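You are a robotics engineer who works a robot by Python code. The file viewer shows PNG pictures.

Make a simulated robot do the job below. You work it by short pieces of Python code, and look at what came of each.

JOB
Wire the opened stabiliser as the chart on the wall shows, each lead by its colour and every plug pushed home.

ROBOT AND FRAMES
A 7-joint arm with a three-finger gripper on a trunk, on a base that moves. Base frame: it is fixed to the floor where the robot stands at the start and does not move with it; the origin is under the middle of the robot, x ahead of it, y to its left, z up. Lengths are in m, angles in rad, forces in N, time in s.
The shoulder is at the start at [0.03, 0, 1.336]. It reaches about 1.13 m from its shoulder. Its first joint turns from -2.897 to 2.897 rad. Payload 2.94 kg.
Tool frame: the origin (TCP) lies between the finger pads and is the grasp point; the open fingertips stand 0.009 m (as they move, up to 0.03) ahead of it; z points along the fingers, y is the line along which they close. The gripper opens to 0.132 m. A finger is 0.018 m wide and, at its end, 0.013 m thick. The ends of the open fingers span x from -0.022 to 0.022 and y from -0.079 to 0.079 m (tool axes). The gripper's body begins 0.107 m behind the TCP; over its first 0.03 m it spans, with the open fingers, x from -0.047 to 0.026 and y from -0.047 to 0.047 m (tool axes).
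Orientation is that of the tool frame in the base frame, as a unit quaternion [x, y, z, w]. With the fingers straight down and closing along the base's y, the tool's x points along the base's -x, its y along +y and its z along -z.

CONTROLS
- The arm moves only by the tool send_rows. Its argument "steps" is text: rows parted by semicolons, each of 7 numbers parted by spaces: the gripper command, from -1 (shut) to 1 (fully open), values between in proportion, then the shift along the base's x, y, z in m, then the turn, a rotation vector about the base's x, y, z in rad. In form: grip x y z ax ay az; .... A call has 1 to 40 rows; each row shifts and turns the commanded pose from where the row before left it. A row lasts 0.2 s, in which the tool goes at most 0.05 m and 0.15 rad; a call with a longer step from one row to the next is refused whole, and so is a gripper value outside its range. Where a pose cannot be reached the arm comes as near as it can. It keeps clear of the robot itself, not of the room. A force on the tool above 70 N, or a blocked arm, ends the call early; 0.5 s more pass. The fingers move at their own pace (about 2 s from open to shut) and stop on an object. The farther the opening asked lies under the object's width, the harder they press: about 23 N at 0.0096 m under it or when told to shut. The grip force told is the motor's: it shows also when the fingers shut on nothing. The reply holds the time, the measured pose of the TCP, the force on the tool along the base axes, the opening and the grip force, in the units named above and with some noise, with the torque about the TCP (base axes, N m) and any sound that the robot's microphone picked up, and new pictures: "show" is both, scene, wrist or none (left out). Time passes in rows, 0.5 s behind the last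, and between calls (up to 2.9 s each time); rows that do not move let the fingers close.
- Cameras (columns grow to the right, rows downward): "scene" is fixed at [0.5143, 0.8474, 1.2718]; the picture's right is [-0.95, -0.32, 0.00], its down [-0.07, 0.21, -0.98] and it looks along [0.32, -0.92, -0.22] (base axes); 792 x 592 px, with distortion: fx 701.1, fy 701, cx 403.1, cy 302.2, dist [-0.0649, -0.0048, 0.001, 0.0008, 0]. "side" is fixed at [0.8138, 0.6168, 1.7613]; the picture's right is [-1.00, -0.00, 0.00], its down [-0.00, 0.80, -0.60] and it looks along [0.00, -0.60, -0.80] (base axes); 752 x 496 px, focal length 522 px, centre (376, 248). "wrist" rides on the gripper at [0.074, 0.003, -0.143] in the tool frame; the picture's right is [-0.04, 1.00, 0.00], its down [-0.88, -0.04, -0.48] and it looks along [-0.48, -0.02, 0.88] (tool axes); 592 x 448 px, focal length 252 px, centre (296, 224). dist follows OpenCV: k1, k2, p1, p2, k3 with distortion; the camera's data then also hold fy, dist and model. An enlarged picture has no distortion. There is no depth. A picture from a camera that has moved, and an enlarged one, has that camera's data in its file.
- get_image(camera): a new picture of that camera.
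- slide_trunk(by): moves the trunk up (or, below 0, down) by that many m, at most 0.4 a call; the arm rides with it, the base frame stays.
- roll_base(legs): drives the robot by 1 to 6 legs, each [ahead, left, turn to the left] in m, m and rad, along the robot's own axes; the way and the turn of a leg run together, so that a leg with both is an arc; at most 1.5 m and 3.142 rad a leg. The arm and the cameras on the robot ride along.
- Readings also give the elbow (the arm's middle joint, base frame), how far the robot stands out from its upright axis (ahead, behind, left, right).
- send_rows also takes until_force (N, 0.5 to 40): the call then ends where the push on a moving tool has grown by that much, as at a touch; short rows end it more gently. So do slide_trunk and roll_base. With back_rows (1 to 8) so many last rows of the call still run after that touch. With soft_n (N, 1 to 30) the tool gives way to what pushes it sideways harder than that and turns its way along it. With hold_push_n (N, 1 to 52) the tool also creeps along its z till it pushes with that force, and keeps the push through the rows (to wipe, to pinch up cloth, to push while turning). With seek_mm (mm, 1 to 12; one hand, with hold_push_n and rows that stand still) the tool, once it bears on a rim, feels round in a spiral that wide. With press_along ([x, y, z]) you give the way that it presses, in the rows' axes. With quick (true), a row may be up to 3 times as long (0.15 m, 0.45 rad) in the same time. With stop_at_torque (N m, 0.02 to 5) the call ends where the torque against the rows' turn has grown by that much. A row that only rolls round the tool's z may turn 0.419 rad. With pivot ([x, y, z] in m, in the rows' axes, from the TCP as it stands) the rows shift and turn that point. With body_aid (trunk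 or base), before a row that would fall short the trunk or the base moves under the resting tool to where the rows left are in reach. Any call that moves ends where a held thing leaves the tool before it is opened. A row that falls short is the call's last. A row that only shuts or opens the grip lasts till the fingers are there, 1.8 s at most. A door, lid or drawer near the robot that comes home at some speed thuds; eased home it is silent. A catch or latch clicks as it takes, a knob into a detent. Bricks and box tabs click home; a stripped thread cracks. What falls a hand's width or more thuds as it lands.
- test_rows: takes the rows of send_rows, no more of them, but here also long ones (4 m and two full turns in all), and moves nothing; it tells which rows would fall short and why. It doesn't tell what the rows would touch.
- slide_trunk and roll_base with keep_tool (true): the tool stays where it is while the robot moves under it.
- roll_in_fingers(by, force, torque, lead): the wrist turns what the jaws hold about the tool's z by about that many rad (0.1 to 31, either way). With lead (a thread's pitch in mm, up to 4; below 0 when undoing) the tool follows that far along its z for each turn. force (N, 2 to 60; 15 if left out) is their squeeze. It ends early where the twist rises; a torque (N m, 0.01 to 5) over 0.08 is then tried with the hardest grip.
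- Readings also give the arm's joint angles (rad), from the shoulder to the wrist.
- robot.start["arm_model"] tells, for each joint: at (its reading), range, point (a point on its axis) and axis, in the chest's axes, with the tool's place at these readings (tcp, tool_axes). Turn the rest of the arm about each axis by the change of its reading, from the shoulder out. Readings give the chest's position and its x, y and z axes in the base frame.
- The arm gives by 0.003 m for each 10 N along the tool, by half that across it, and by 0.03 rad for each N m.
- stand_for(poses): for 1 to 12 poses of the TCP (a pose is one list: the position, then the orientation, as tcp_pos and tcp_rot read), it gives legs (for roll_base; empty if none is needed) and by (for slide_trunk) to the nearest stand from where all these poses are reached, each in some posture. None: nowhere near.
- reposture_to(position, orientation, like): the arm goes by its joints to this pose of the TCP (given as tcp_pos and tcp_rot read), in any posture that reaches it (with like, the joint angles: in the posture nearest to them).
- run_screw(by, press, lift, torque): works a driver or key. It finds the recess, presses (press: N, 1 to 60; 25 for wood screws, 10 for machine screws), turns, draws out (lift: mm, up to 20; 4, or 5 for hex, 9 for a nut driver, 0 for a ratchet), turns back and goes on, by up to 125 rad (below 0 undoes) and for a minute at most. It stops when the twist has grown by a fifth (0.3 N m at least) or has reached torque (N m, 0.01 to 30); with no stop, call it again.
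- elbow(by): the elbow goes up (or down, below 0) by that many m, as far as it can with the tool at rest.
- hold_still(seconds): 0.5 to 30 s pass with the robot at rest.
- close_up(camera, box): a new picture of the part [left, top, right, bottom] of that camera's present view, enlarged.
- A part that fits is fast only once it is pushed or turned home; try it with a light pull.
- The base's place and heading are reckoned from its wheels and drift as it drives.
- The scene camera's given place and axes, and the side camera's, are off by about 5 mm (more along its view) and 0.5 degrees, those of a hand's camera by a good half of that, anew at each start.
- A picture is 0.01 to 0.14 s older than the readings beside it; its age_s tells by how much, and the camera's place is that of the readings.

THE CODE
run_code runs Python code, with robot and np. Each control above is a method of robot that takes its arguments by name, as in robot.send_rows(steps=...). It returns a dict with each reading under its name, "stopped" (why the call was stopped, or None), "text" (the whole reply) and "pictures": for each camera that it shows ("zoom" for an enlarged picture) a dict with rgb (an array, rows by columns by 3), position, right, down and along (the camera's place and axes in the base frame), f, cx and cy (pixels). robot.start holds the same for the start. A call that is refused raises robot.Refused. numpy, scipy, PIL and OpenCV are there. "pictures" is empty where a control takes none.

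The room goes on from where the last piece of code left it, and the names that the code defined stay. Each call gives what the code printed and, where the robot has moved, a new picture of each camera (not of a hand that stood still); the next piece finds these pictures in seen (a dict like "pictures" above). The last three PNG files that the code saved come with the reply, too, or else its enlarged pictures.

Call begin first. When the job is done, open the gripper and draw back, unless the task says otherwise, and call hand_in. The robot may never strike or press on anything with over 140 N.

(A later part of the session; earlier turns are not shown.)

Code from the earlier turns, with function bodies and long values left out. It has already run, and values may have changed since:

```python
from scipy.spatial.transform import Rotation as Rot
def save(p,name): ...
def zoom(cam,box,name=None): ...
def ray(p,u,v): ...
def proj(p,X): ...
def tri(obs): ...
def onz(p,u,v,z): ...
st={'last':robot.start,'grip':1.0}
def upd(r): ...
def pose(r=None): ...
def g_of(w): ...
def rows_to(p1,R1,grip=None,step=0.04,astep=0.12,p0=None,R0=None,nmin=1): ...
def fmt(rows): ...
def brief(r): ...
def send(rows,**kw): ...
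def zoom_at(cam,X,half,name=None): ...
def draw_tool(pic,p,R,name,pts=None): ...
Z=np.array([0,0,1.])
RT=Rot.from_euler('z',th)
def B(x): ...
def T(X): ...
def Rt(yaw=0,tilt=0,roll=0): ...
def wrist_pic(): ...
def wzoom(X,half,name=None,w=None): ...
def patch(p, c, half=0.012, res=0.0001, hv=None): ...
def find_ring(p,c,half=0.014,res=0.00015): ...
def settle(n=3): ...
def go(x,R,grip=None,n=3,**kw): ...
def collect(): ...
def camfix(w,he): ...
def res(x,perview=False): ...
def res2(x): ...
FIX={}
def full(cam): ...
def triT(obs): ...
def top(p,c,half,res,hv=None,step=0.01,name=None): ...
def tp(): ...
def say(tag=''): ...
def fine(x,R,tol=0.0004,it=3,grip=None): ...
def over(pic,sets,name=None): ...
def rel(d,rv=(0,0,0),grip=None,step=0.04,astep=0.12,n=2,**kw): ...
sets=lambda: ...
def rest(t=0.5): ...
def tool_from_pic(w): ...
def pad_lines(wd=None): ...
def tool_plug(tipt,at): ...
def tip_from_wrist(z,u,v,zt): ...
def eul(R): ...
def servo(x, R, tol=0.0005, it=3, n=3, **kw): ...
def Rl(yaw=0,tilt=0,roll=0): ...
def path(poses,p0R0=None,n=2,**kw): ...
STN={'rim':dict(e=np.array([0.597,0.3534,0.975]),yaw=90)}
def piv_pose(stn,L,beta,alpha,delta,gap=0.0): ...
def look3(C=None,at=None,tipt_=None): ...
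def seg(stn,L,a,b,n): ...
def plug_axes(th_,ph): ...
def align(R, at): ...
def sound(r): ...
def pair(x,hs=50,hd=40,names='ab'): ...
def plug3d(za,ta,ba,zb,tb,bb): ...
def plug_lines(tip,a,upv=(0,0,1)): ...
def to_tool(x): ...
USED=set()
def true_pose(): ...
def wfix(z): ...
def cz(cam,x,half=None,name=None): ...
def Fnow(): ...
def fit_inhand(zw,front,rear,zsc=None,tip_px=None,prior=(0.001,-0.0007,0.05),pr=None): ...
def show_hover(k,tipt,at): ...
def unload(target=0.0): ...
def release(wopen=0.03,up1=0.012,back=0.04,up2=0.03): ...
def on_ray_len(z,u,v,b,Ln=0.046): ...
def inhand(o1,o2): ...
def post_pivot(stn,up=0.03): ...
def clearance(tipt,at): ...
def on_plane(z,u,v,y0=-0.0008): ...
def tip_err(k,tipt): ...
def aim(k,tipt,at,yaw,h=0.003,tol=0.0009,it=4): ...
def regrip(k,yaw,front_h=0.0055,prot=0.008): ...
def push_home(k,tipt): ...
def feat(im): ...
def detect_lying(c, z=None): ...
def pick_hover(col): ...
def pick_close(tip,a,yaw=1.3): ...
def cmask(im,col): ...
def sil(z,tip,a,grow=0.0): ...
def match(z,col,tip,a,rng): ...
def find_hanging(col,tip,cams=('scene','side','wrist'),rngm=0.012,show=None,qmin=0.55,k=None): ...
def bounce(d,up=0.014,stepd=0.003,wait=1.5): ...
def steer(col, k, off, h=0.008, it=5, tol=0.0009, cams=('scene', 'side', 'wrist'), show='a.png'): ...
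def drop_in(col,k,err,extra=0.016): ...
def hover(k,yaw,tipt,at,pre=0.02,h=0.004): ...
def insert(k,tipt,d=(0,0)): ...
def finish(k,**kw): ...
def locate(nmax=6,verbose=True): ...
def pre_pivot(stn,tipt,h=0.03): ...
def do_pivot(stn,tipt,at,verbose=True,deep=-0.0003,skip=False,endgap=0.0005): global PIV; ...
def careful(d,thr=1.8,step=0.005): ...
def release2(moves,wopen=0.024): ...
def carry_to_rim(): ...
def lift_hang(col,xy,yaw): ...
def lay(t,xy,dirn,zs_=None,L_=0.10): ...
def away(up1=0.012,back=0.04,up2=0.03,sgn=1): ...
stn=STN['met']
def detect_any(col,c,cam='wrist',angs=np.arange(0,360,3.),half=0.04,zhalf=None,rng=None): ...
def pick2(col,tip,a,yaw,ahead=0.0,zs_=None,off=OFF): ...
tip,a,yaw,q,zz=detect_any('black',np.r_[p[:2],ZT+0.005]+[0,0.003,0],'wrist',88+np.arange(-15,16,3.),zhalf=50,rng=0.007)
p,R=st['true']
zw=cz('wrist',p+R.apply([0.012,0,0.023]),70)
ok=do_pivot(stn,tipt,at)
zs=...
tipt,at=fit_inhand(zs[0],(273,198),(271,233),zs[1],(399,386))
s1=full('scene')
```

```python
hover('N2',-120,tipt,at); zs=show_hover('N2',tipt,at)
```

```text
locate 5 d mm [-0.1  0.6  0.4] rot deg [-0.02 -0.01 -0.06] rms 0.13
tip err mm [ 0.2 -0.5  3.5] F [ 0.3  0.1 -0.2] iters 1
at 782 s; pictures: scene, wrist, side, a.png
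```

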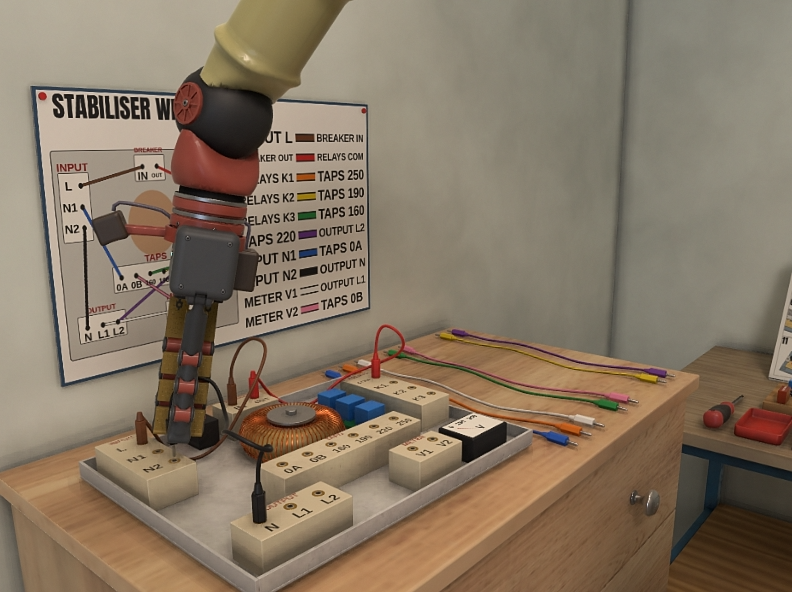

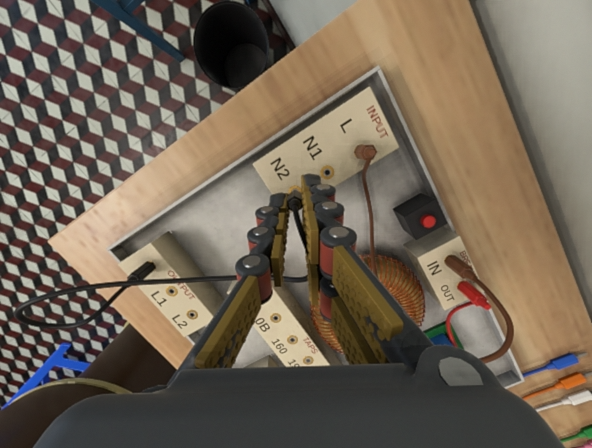

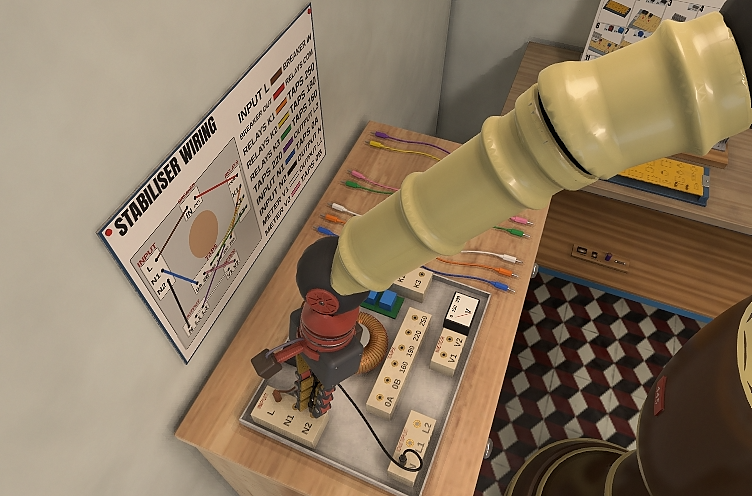

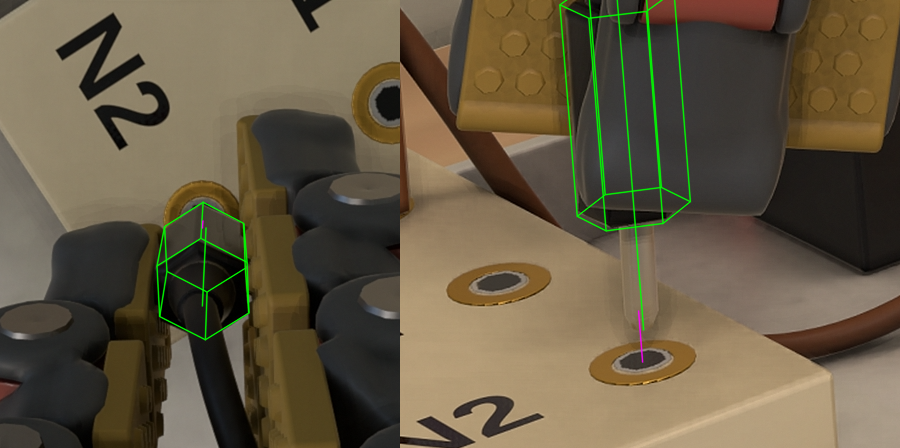

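```python
def set_in(k,tipt,d=(0,0),depth=0.009):
    e=tip_err(k,tipt); rel([d[0],d[1],-0.001],step=0.002,n=1)
    rel([0,0,-(e[2]-0.001)-0.005],step=0.0015,n=2); F=Fnow(); true_pose(); print('entered',np.round(tip_err(k,tipt)*1000,1),np.round(F,1))
    if F[2]>5: print('ON THE RIM?'); return False
    for i in range(3):
        e=tip_err(k,tipt)
        if -e[2]>depth-0.001 or Fnow()[2]>5: break
        rel([0,0,-min(0.003,depth+e[2]+0.0005)],step=0.001,n=2); true_pose()
    print('set in',np.round(tip_err(k,tipt)*1000,1),np.round(Fnow(),1)); return True
ok=set_in('N2',tipt)
if ok:
    tipt=regrip('N2',-120,prot=0.009); at=np.array([0,0,1.]); zs=show_hover('N2',tipt,at)
    send([[-1,0,0,0,0,0,0]]*3); say()
    ok=push_home('N2',tipt)
    if ok: ok=release2(away()+[[0,0,0.04]]); USED.add('N2')
z2=cz('scene',[0.64,0.67,1.02],150,'b.png')
```

```text
entered [-1.  -0.6 -5.2] [0.1 0.6 2.4]
set in [-0.1 -0.3 -8.1] [-1.8 -0.4  1.6]
regrip err [-0.3 -0.3  0.1] [-0.  -0.3 -0.1]
 t 789.4 uvz [0.7049 0.6744 1.0361] yaw/tilt/roll -119.9 -0.2 -0.2 F [-1.3  0.2  0.1] w 0.0101 gf 22.9 
0.1mm [-2.6 -0.1  5.2] | 0.8mm [-3.9 -0.5  6.9] | 1.0mm [-4.  -0.4  8.8] | 3.0mm [-5.3 -1.  11.8] | 5.3mm [-5.3 -2.  11.1] | 6.8mm [-4.9 -0.  11.3] SNAP | 6.9mm [-4.8 -2.4 15.9]
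tip now [  0.2   1.9 -15.2] ['heard: snap'] None
unloaded F [ 2.8 -0.4  1.4] [0.7024 0.6739 1.0298]
CAUGHT? [ 0.4 -0.  -1.2] [0.7005 0.6752 1.0372]
at 805 s; pictures: scene, wrist, side, a.png, b.png
```

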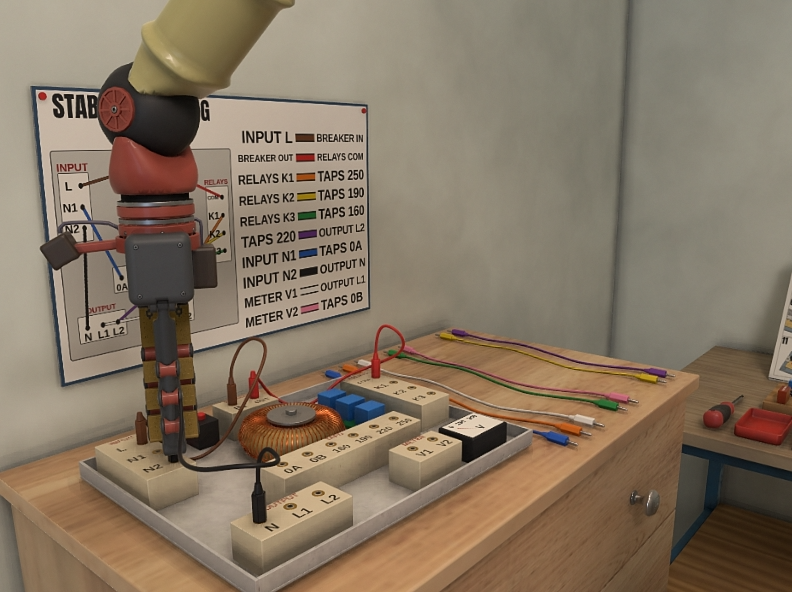

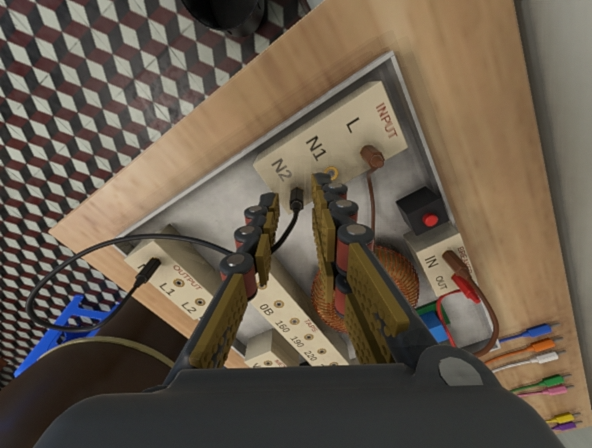

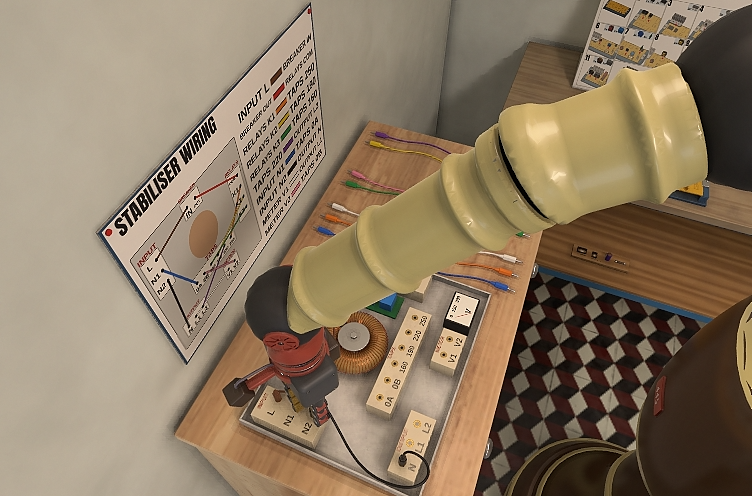

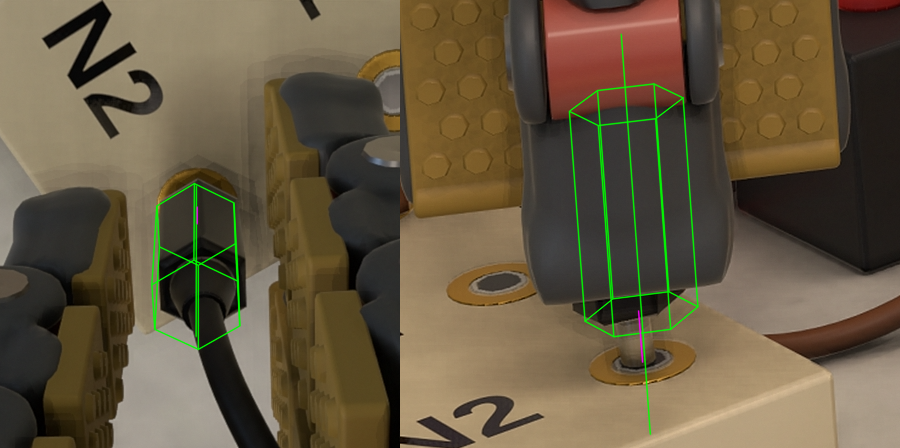

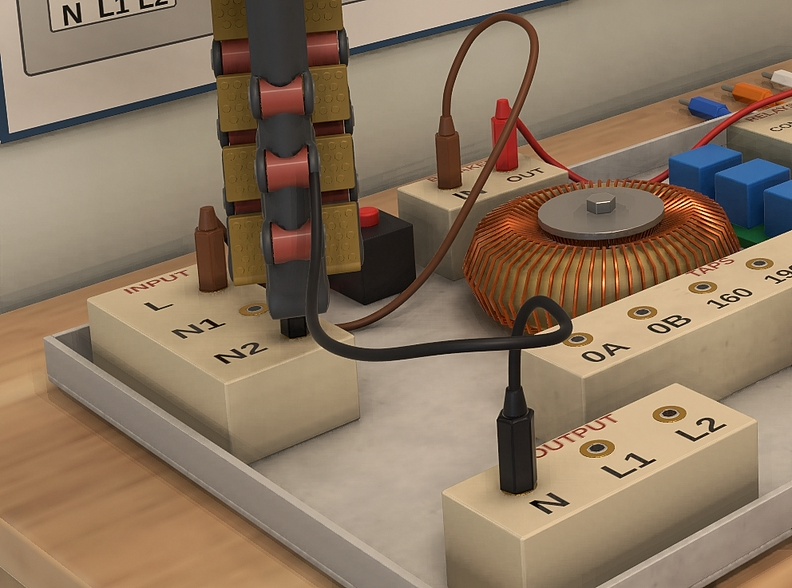

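```python
m=away(back=0.045,up2=0.005)
ok=careful(m[1],thr=2.5); z2=cz('scene',[0.66,0.68,1.02],150,'a.png')
if ok: ok=careful([0,0,0.08],thr=2.5); say()
z2=cz('scene',[0.66,0.68,1.02],150,'b.png')
```

```text
CAUGHT? [ 0.5 -1.7 -3. ] [0.7077 0.6843 1.038 ]
at 806 s; pictures: scene, wrist, side, a.png, b.png
```

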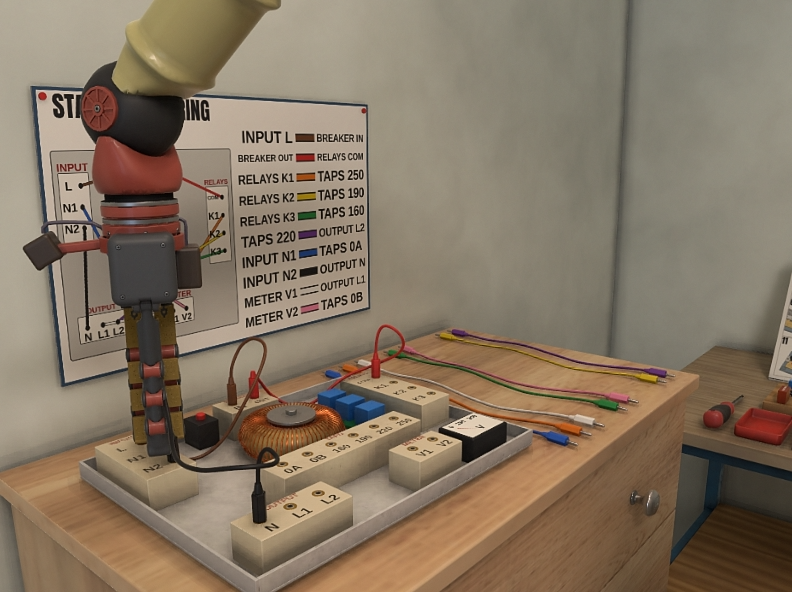

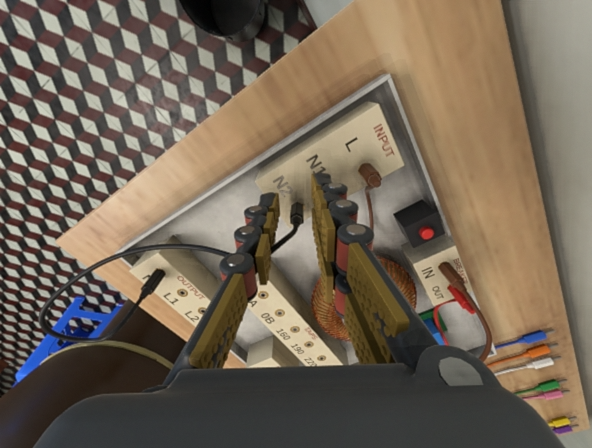

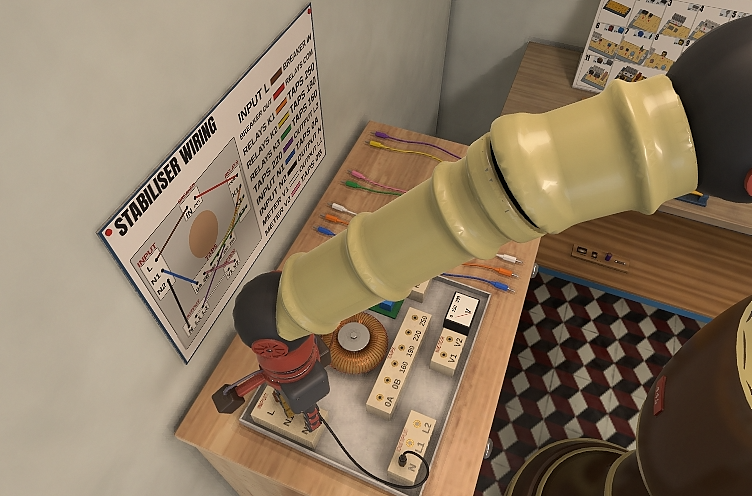

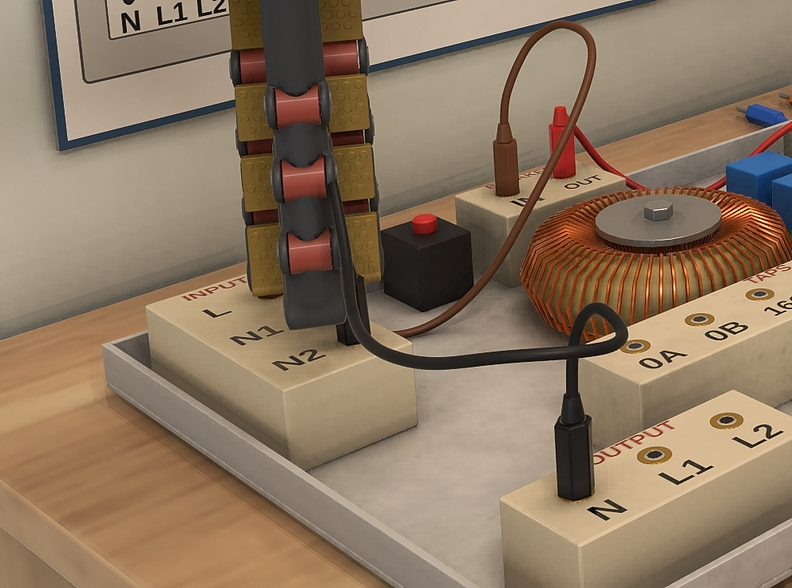

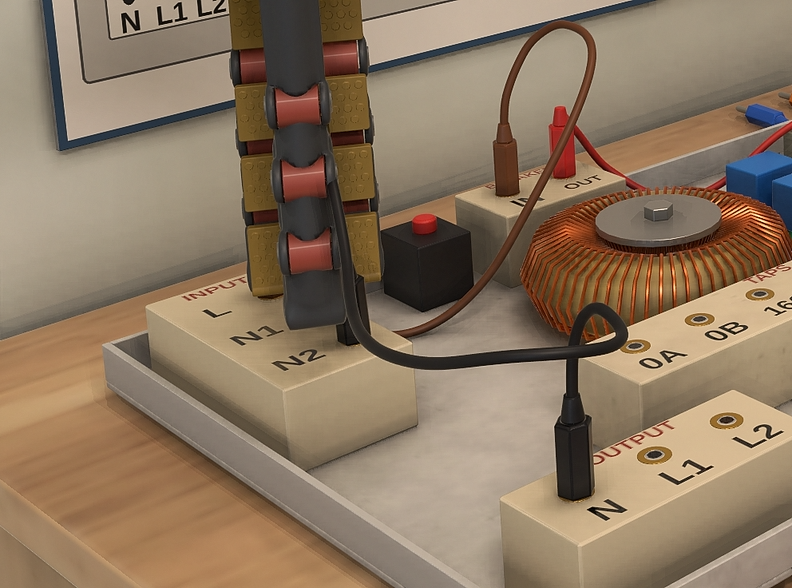

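```python
rel([0,0,-0.004],step=0.002,n=4); say()
p,R=true_pose(); C=p+R.apply([-0.01,-0.018,-0.022])
z1=cz('wrist',C,50,'a.png'); z2=cz('scene',C,40,'b.png'); z3=cz('side',C,30,'c.png')
```

```text
t 808.0 uvz [0.7075 0.6857 1.0334] yaw/tilt/roll -119.9 0.1 -0.0 F [-0.   0.1  0.3] w 0.0238 gf 0.0
at 808 s; pictures: scene, wrist, side, a.png, b.png, c.png
```

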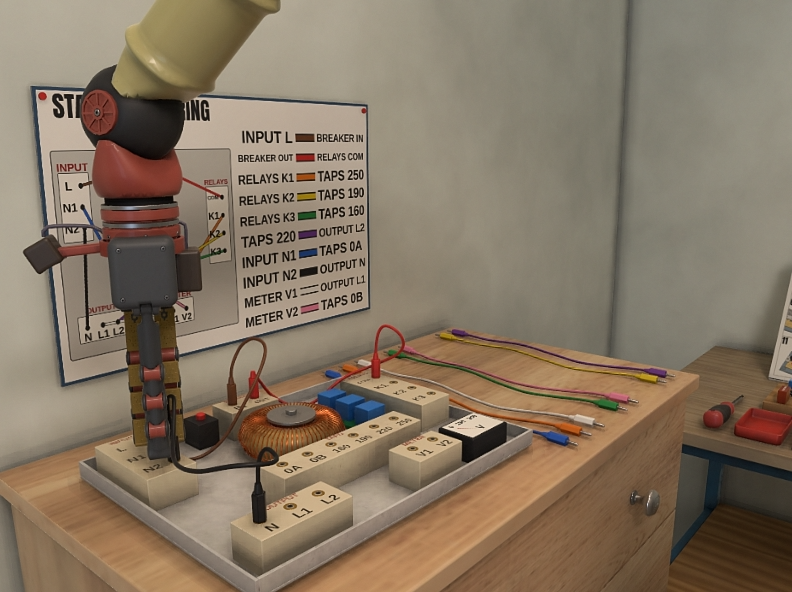

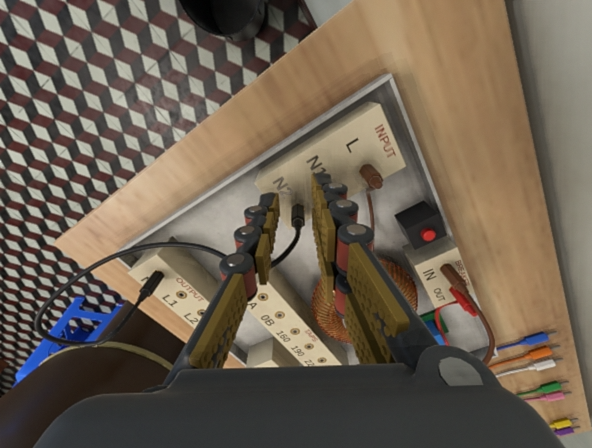

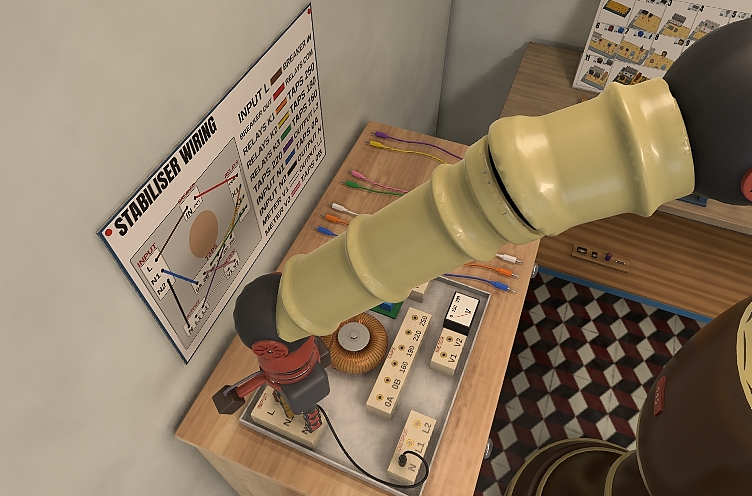

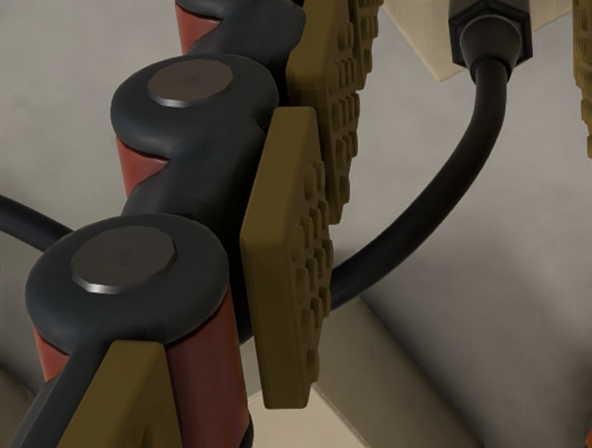

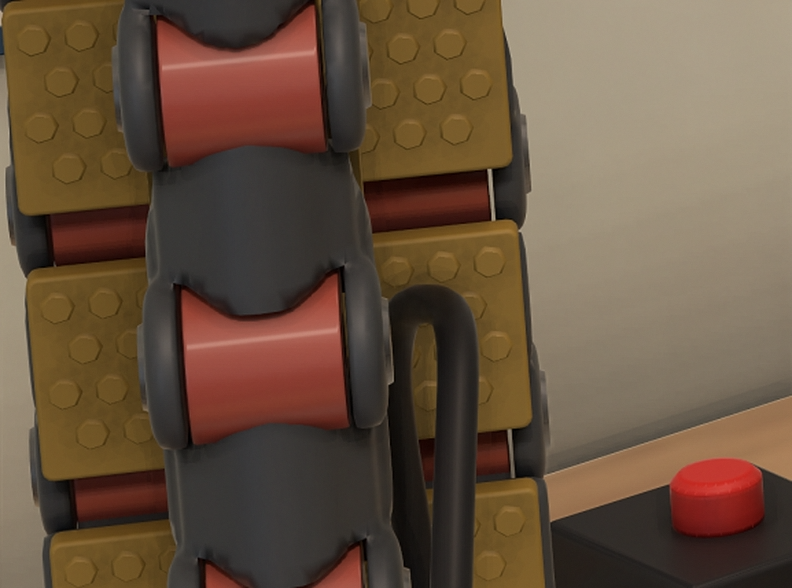

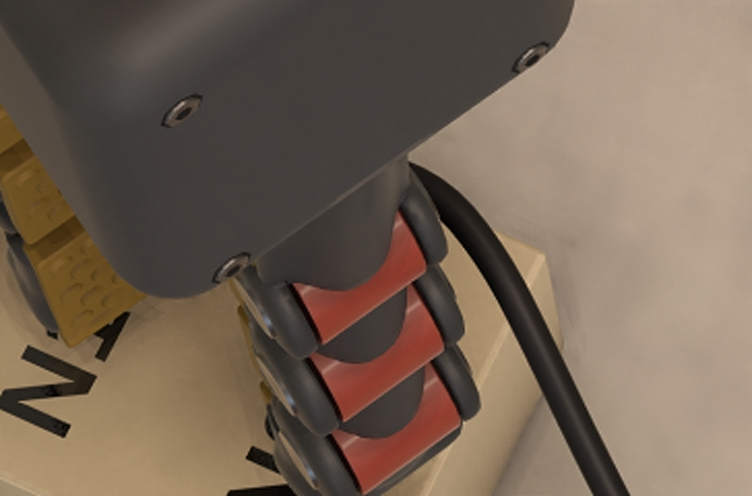

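```python
m=away(back=0.035,up2=0.0)
ok=careful(m[1],thr=2.0)
if ok: ok=careful([0,0,0.10],thr=2.0); say()
z2=cz('scene',[0.66,0.66,1.02],150,'a.png')
if ok:
    go([0.66,0.66,1.20],Rt(-80),step=0.025,n=0); go([0.52,0.35,1.17],Rt(0),step=0.03,n=0)
    tip,a,yaw,zz=pick_hover('blue'); over(zz,[(plug_lines(tip,a),(0,255,0))],'b.png')
```

```text
t 814.9 uvz [0.7266 0.7161 1.1364] yaw/tilt/roll -119.9 -0.0 0.0 F [-0.3  0.4  0.8] w 0.0238 gf 0.1 
blue [0.4768 0.3193 0.957 ] -3.0 quality 0.92
at 824 s; pictures: scene, wrist, side, a.png, b.png
```

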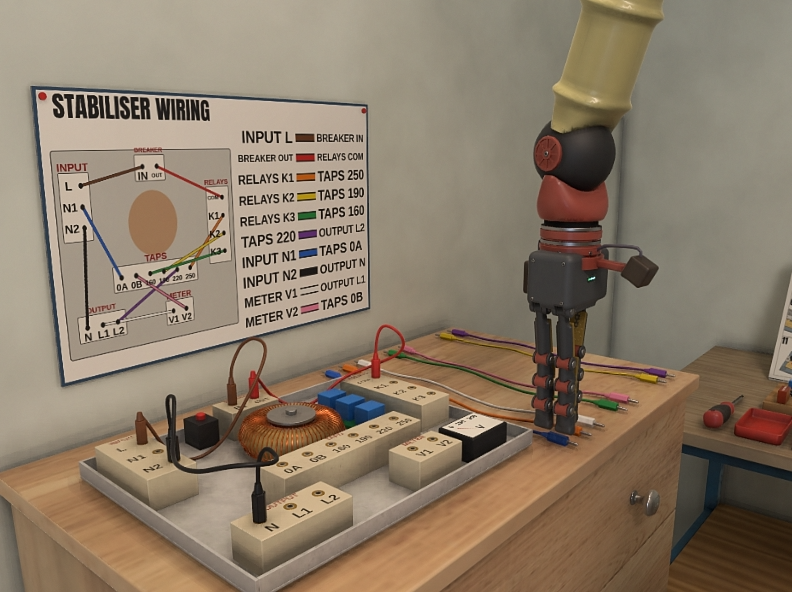

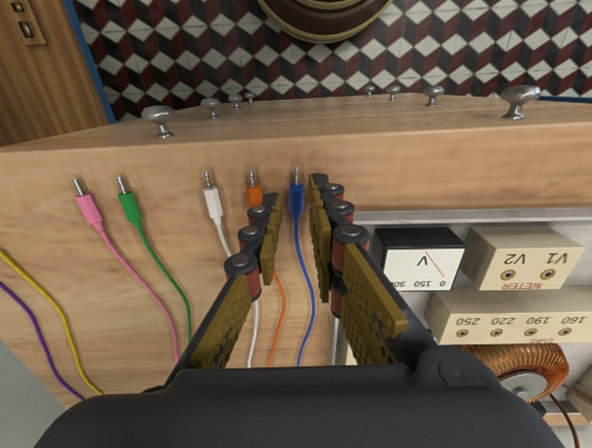

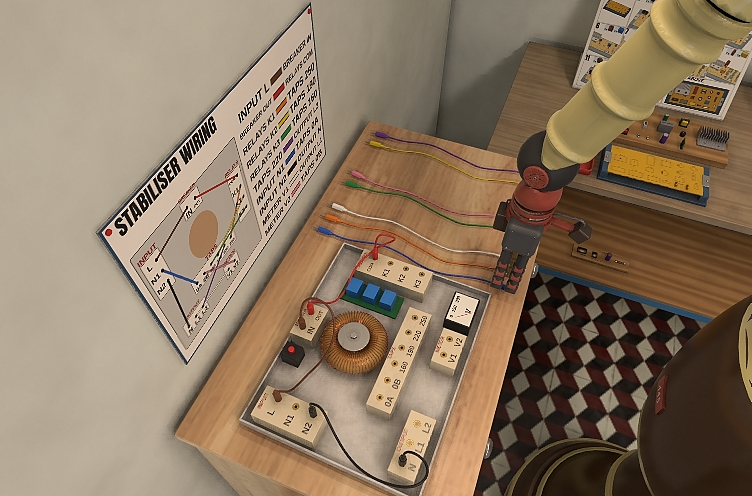

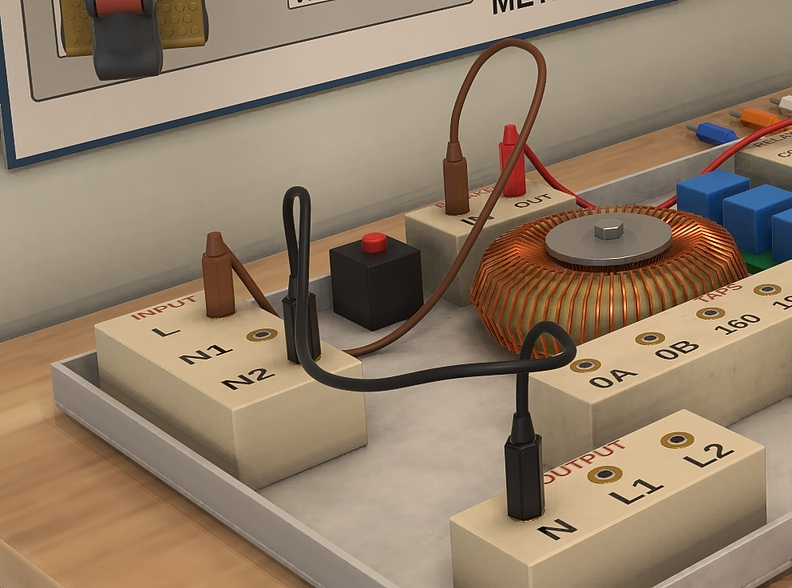

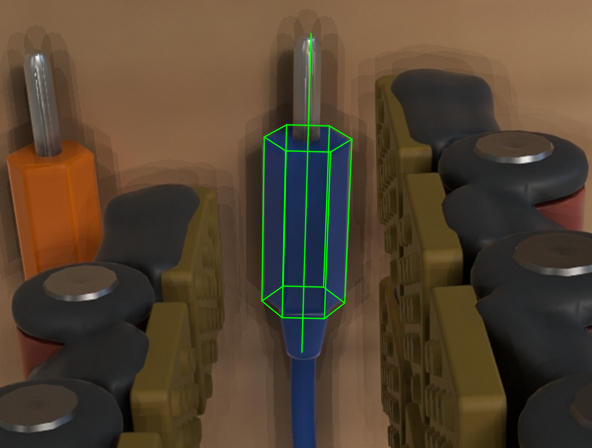

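```python
tipt,at=pick_close(tip,a,yaw=0.0)
p,R=true_pose(); zw=cz('wrist',p+R.apply([0.008,0,0.023]),50); over(zw,[(tool_plug(tipt,at),(0,255,0))],'c.png')
go([0.44,0.22,1.05],Rt(10),step=0.012,n=0)
go([0.46,0.18,1.20],Rt(15),step=0.015,n=0)
go([0.56,0.30,1.15],Rt(60),step=0.018,astep=0.1,n=0)
go([0.597,0.36,1.10],Rt(90),step=0.015,astep=0.1,n=0)
stn=STN['rim']; pre_pivot(stn,tipt)
ok=do_pivot(stn,tipt,at)
if ok: zs=post_pivot(stn)
```

```text
before closing: tip in tool [ 0.0276 -0.0011  0.0235] q 0.91 F [ 0.5 -0.2 -0.4]
picked t 832.1 uvz [0.5073 0.3182 1.0034] yaw/tilt/roll 0.1 -0.4 0.3 F [-0.2  0.   0.2] w 0.0116 gf 12.8 
locate 3 d mm [0.1 0.6 0.3] rot deg [ 0.    0.05 -0.01] rms 0.14
start err [0.3 1.5 0.6] F [ 0.1 -0.3 -0.1] | 20: err [-1.4  5.5 -2. ] F [ 0.2  9.  -1.5] w 0.0116 | 42: err [ 0.3 -0.7  0.2] F [-0.1  3.1 -0.3] w 0.0099 | 66: err [-0.9  0.2 -1.1] F [0.1 1.2 0.3] w 0.0099 | 90: err [1.6 1.  0.1] F [-0.3  2.5  0.4] w 0.0099
 t 861.0 uvz [0.5996 0.3611 1.0458] yaw/tilt/roll 89.8 -0.2 0.4 F [-0.2  0.2  0.4] w 0.0099 gf 22.5 
locate 6 d mm [-0.6 -1.  -0.3] rot deg [ 0.06  0.02 -0.2 ] rms 0.54
at 861 s; pictures: scene, wrist, side, c.png, a.png, b.png
```

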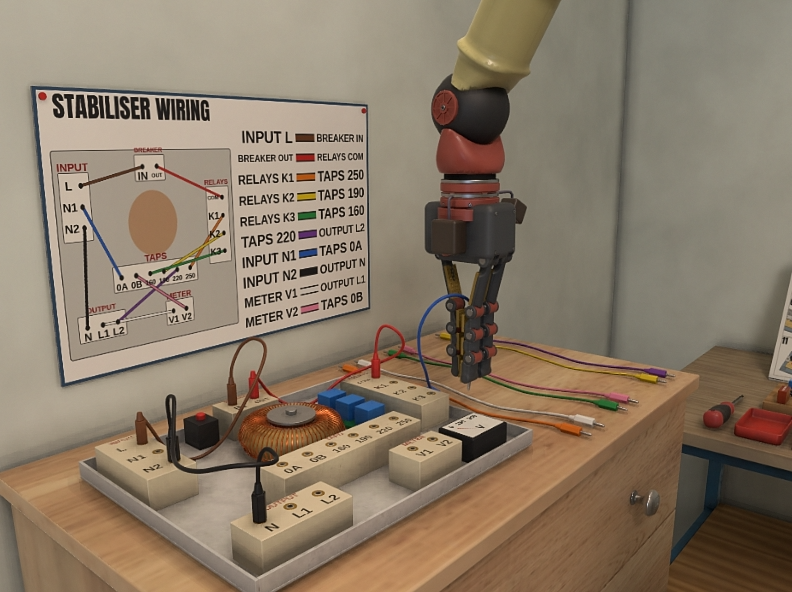

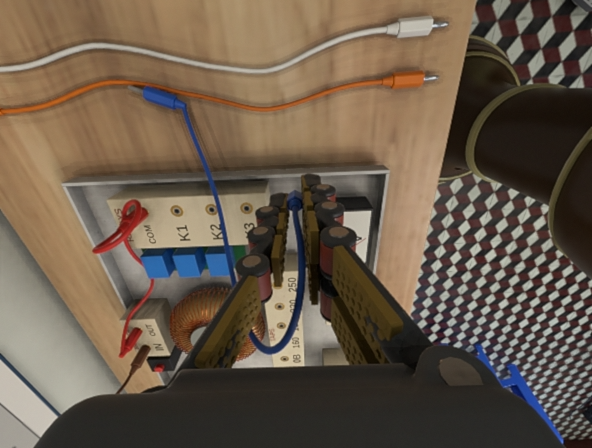

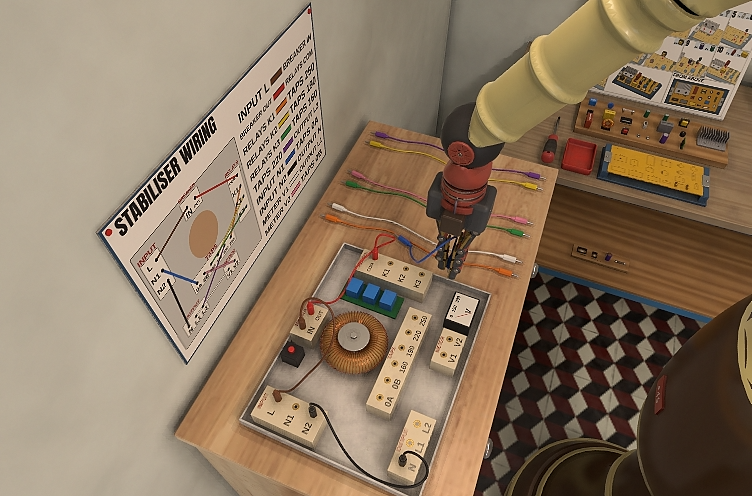

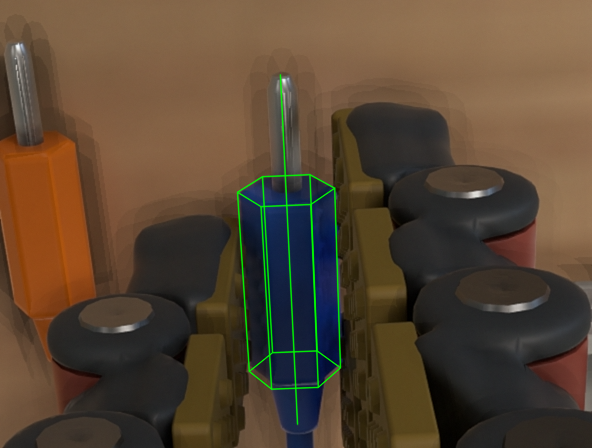

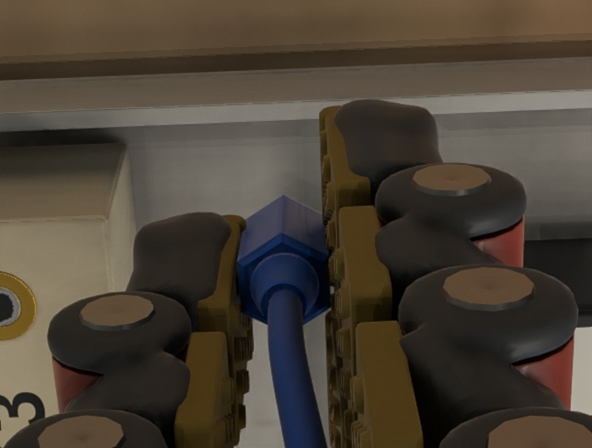

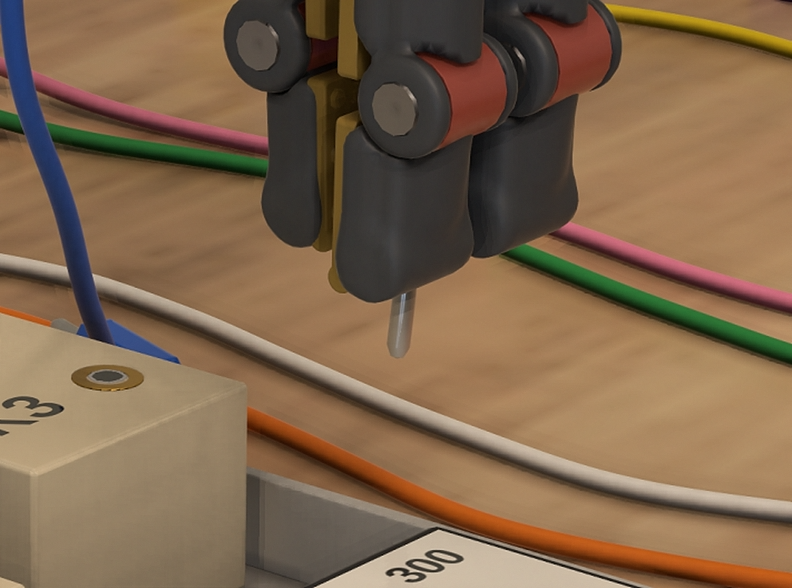

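```python
tipt,at=fit_inhand(zs[0],(284,195),(283,233),zs[1],(396,358)); clearance(tipt,at)
def lift_hang(col,xy,yaw,o=(-0.036,-0.034,0.296)):
    go([0.60,0.28,1.18],Rt(60),step=0.015,astep=0.08,n=0)
    go([0.60,0.24,1.33],Rt(0),step=0.015,astep=0.08,n=0)
    o_=Rl(yaw).apply([o[0],o[1],0])
    go([xy[0]-o_[0],xy[1]-o_[1],1.33],Rt(yaw),step=0.012,astep=0.07,n=0); rest(2.5); st['corr']=(np.zeros(3),Rot.identity()); p,R=true_pose()
    t,qs,e=find_hanging(col,p+R.apply(o),rngm=0.03,show='a.png'); print(t,qs,e,None if t is None else R.inv().apply(t-p)); return t
t=lift_hang('blue',(0.487,0.385),-100)
```

```text
tip [ 0.0016 -0.0004  0.0432] angles [-10.7652   0.2626] res [ 0.  -0.1 -0.   0.1 -0.1  0.4]
lead above front face 4.3 mm, beside axis 17.3
trail above front face -3.9 mm, beside axis -25.9
thumb- above front face -1.5 mm, beside axis -13.1
None [0.0, 0.16, 0.72] None None
at 877 s; pictures: scene, wrist, side, a.png
```

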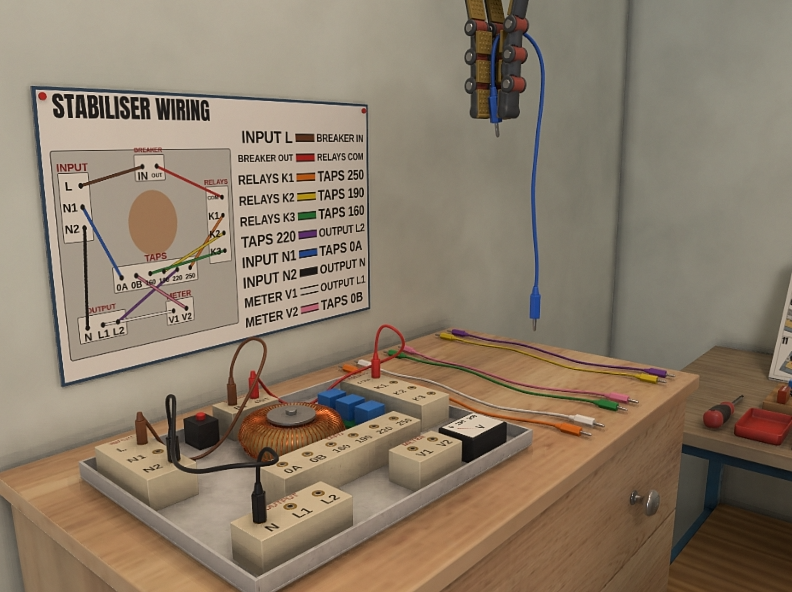

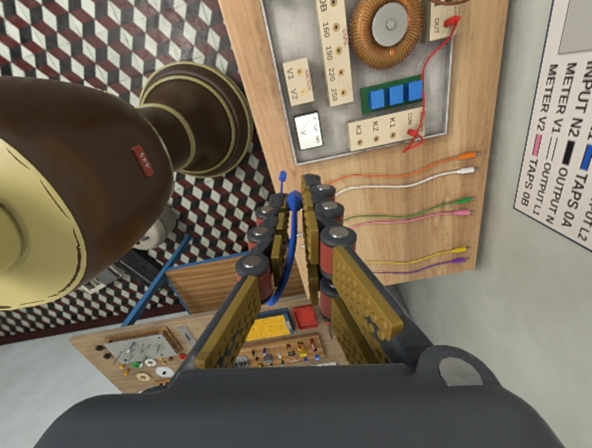

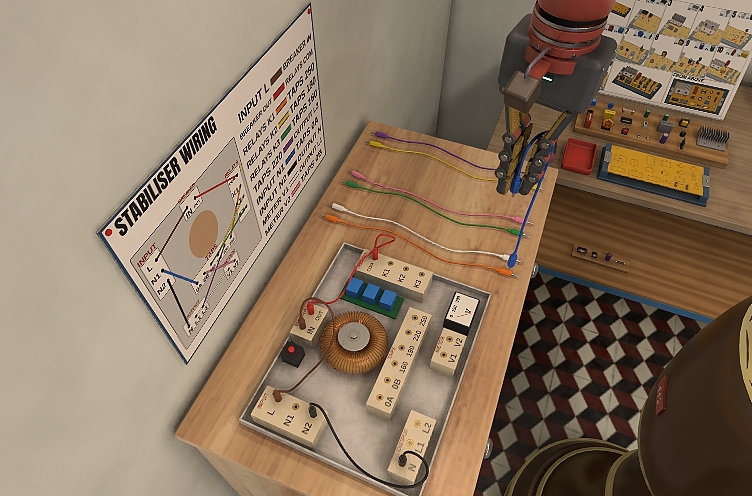

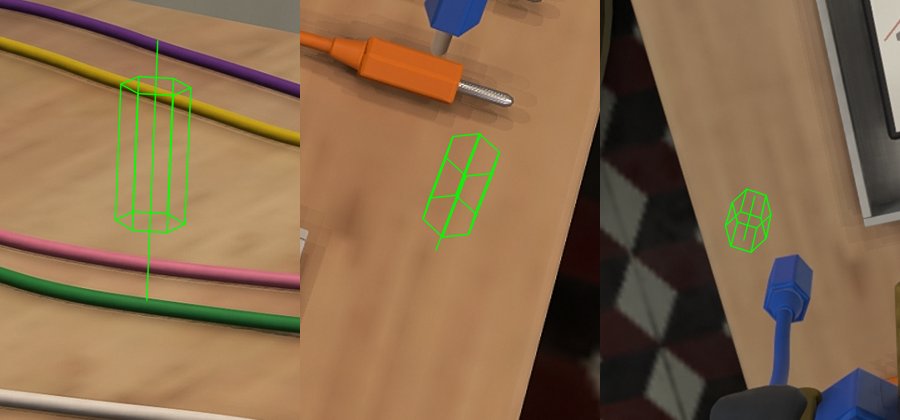

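```python
rest(0.5); say()
sc=robot.get_image(camera='scene')['pictures']['scene']; sd=robot.get_image(camera='side')['pictures']['side']
save(sc,'b.png'); save(sd,'c.png')
g,e=triT([(camfix(sc,FIX['scene']),534,331),(camfix(sd,FIX['side']),511,269)]); print(g,e)
true_pose()
t,qs,e=find_hanging('blue',g,show='a.png'); print(t,qs,e)
```

```text
t 877.6 uvz [0.5287 0.4153 1.3279] yaw/tilt/roll -99.8 0.2 0.0 F [ 0.1  0.1 -0.4] w 0.0099 gf 22.6 
[0.5003 0.3795 1.0954] [0.0019, 0.0019]
[0.5011 0.3809 1.0947] [0.9, 0.79, 0.68] [0.0003, 0.0003, 0.0002]
at 878 s; pictures: scene, wrist, side, b.png, c.png, a.png
```

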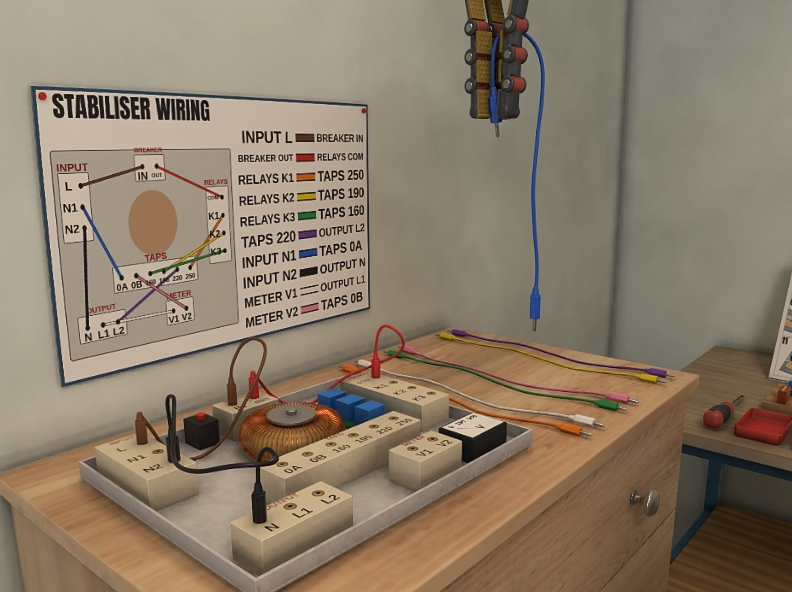

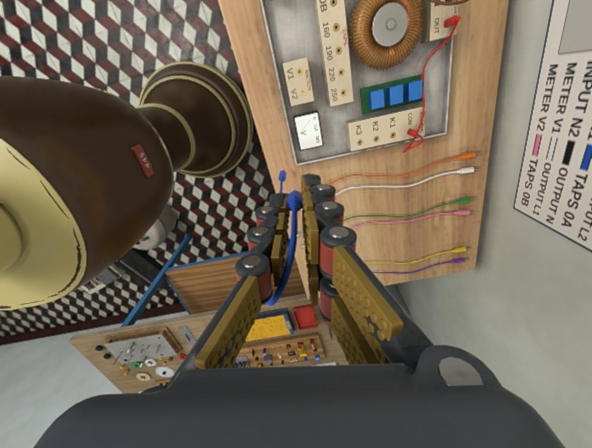

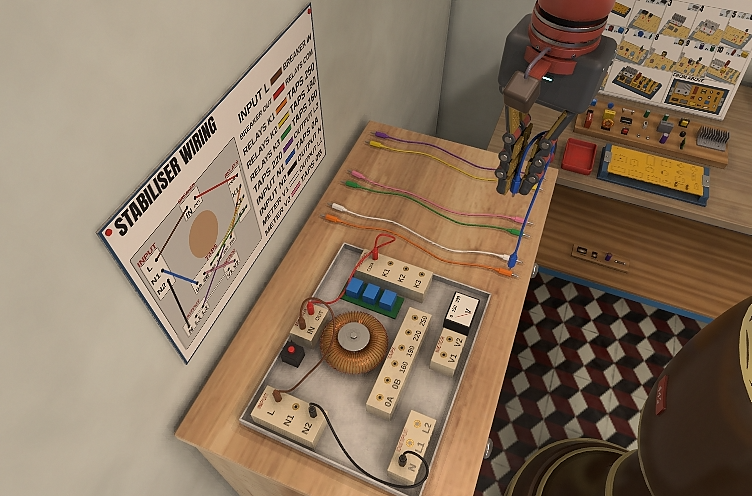

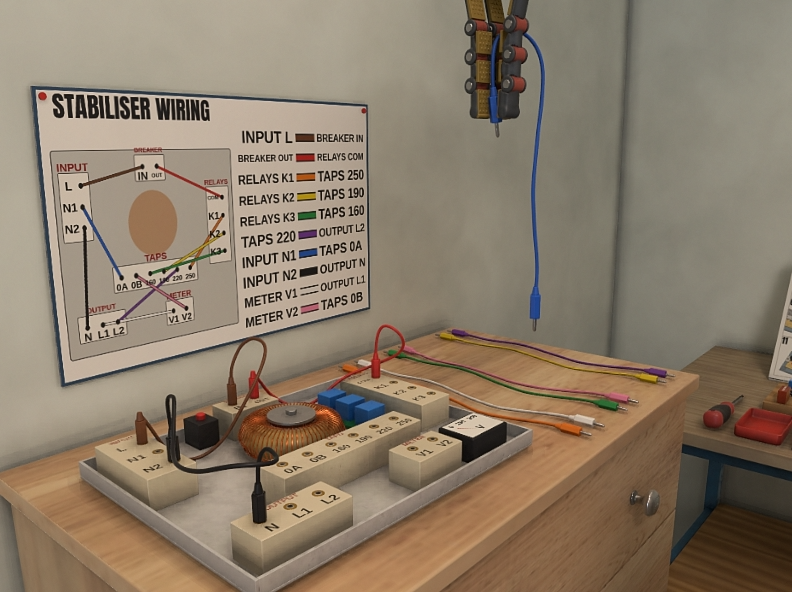

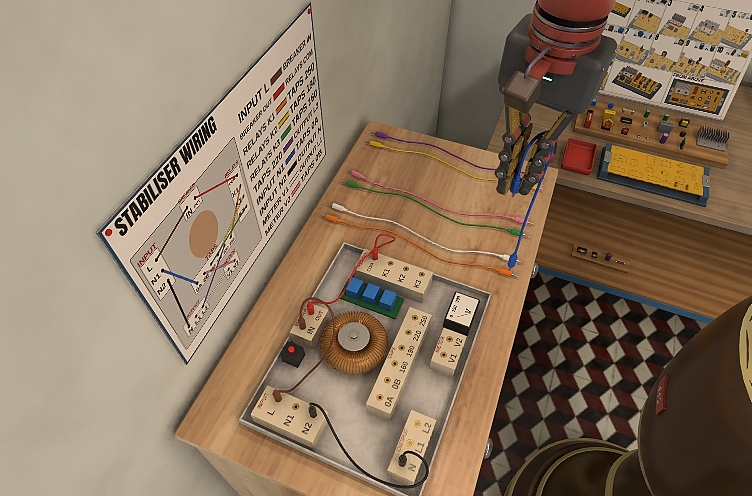

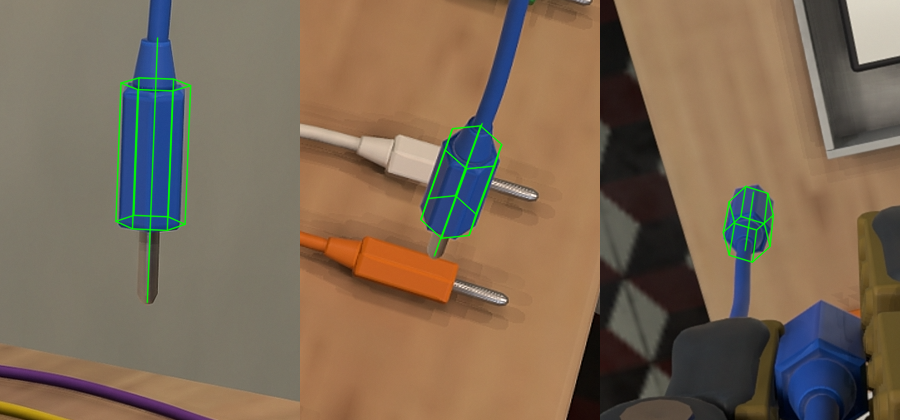

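```python
p,R=st['true']
z1=cz('scene',p+Z*0.03,90,'a.png'); z2=cz('side',p+Z*0.03,70,'b.png')
print(R.inv().apply(t-p), tipt, at)
```

```text
[-0.0368 -0.0206  0.233 ] [ 0.0016 -0.0004  0.0432] [-0.1868 -0.0045  0.9824]
at 878 s; pictures: a.png, b.png
```

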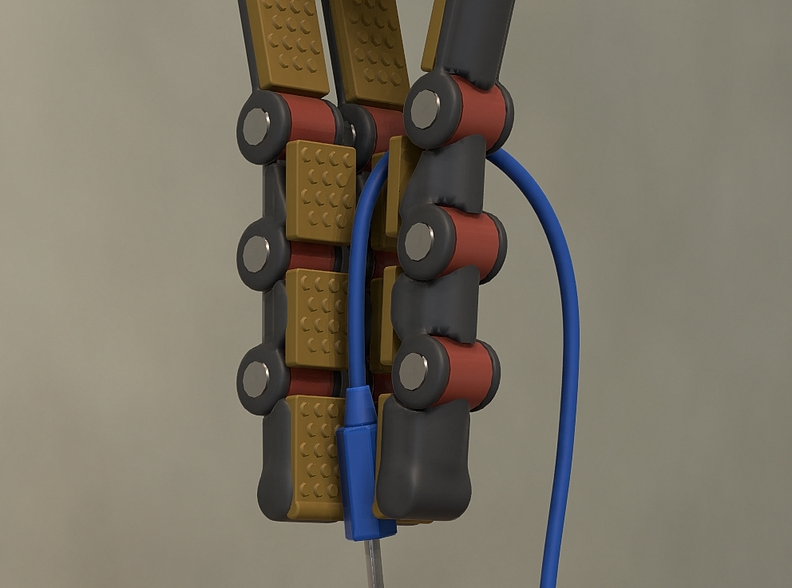

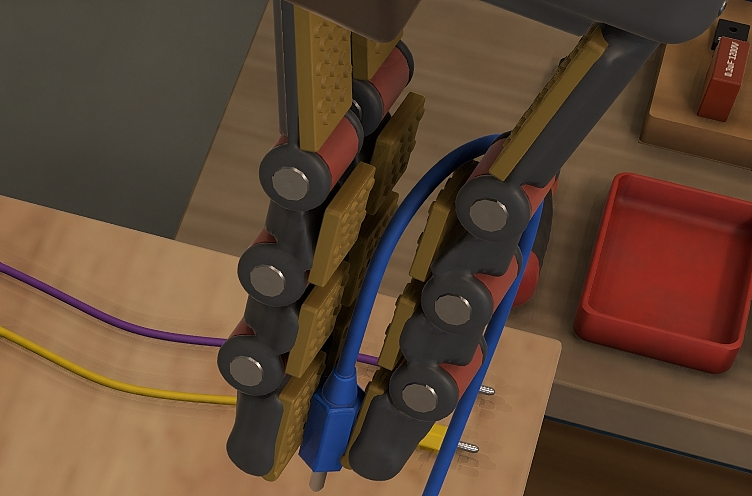

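```python
lay(t,(0.480,0.405),(0.1,1))
Ri=align(Rl(-125),at)
go(np.array([0.555,0.555,1.05])-Ri.apply(tipt),RT*Ri,step=0.008,astep=0.06,n=3); say()
```

```text
t 889.3 uvz [0.5504 0.5459 1.0927] yaw/tilt/roll -125.2 -10.9 0.3 F [ 0.   0.2 -0.3] w 0.0099 gf 23.2
at 889 s; pictures: scene, wrist, side
```

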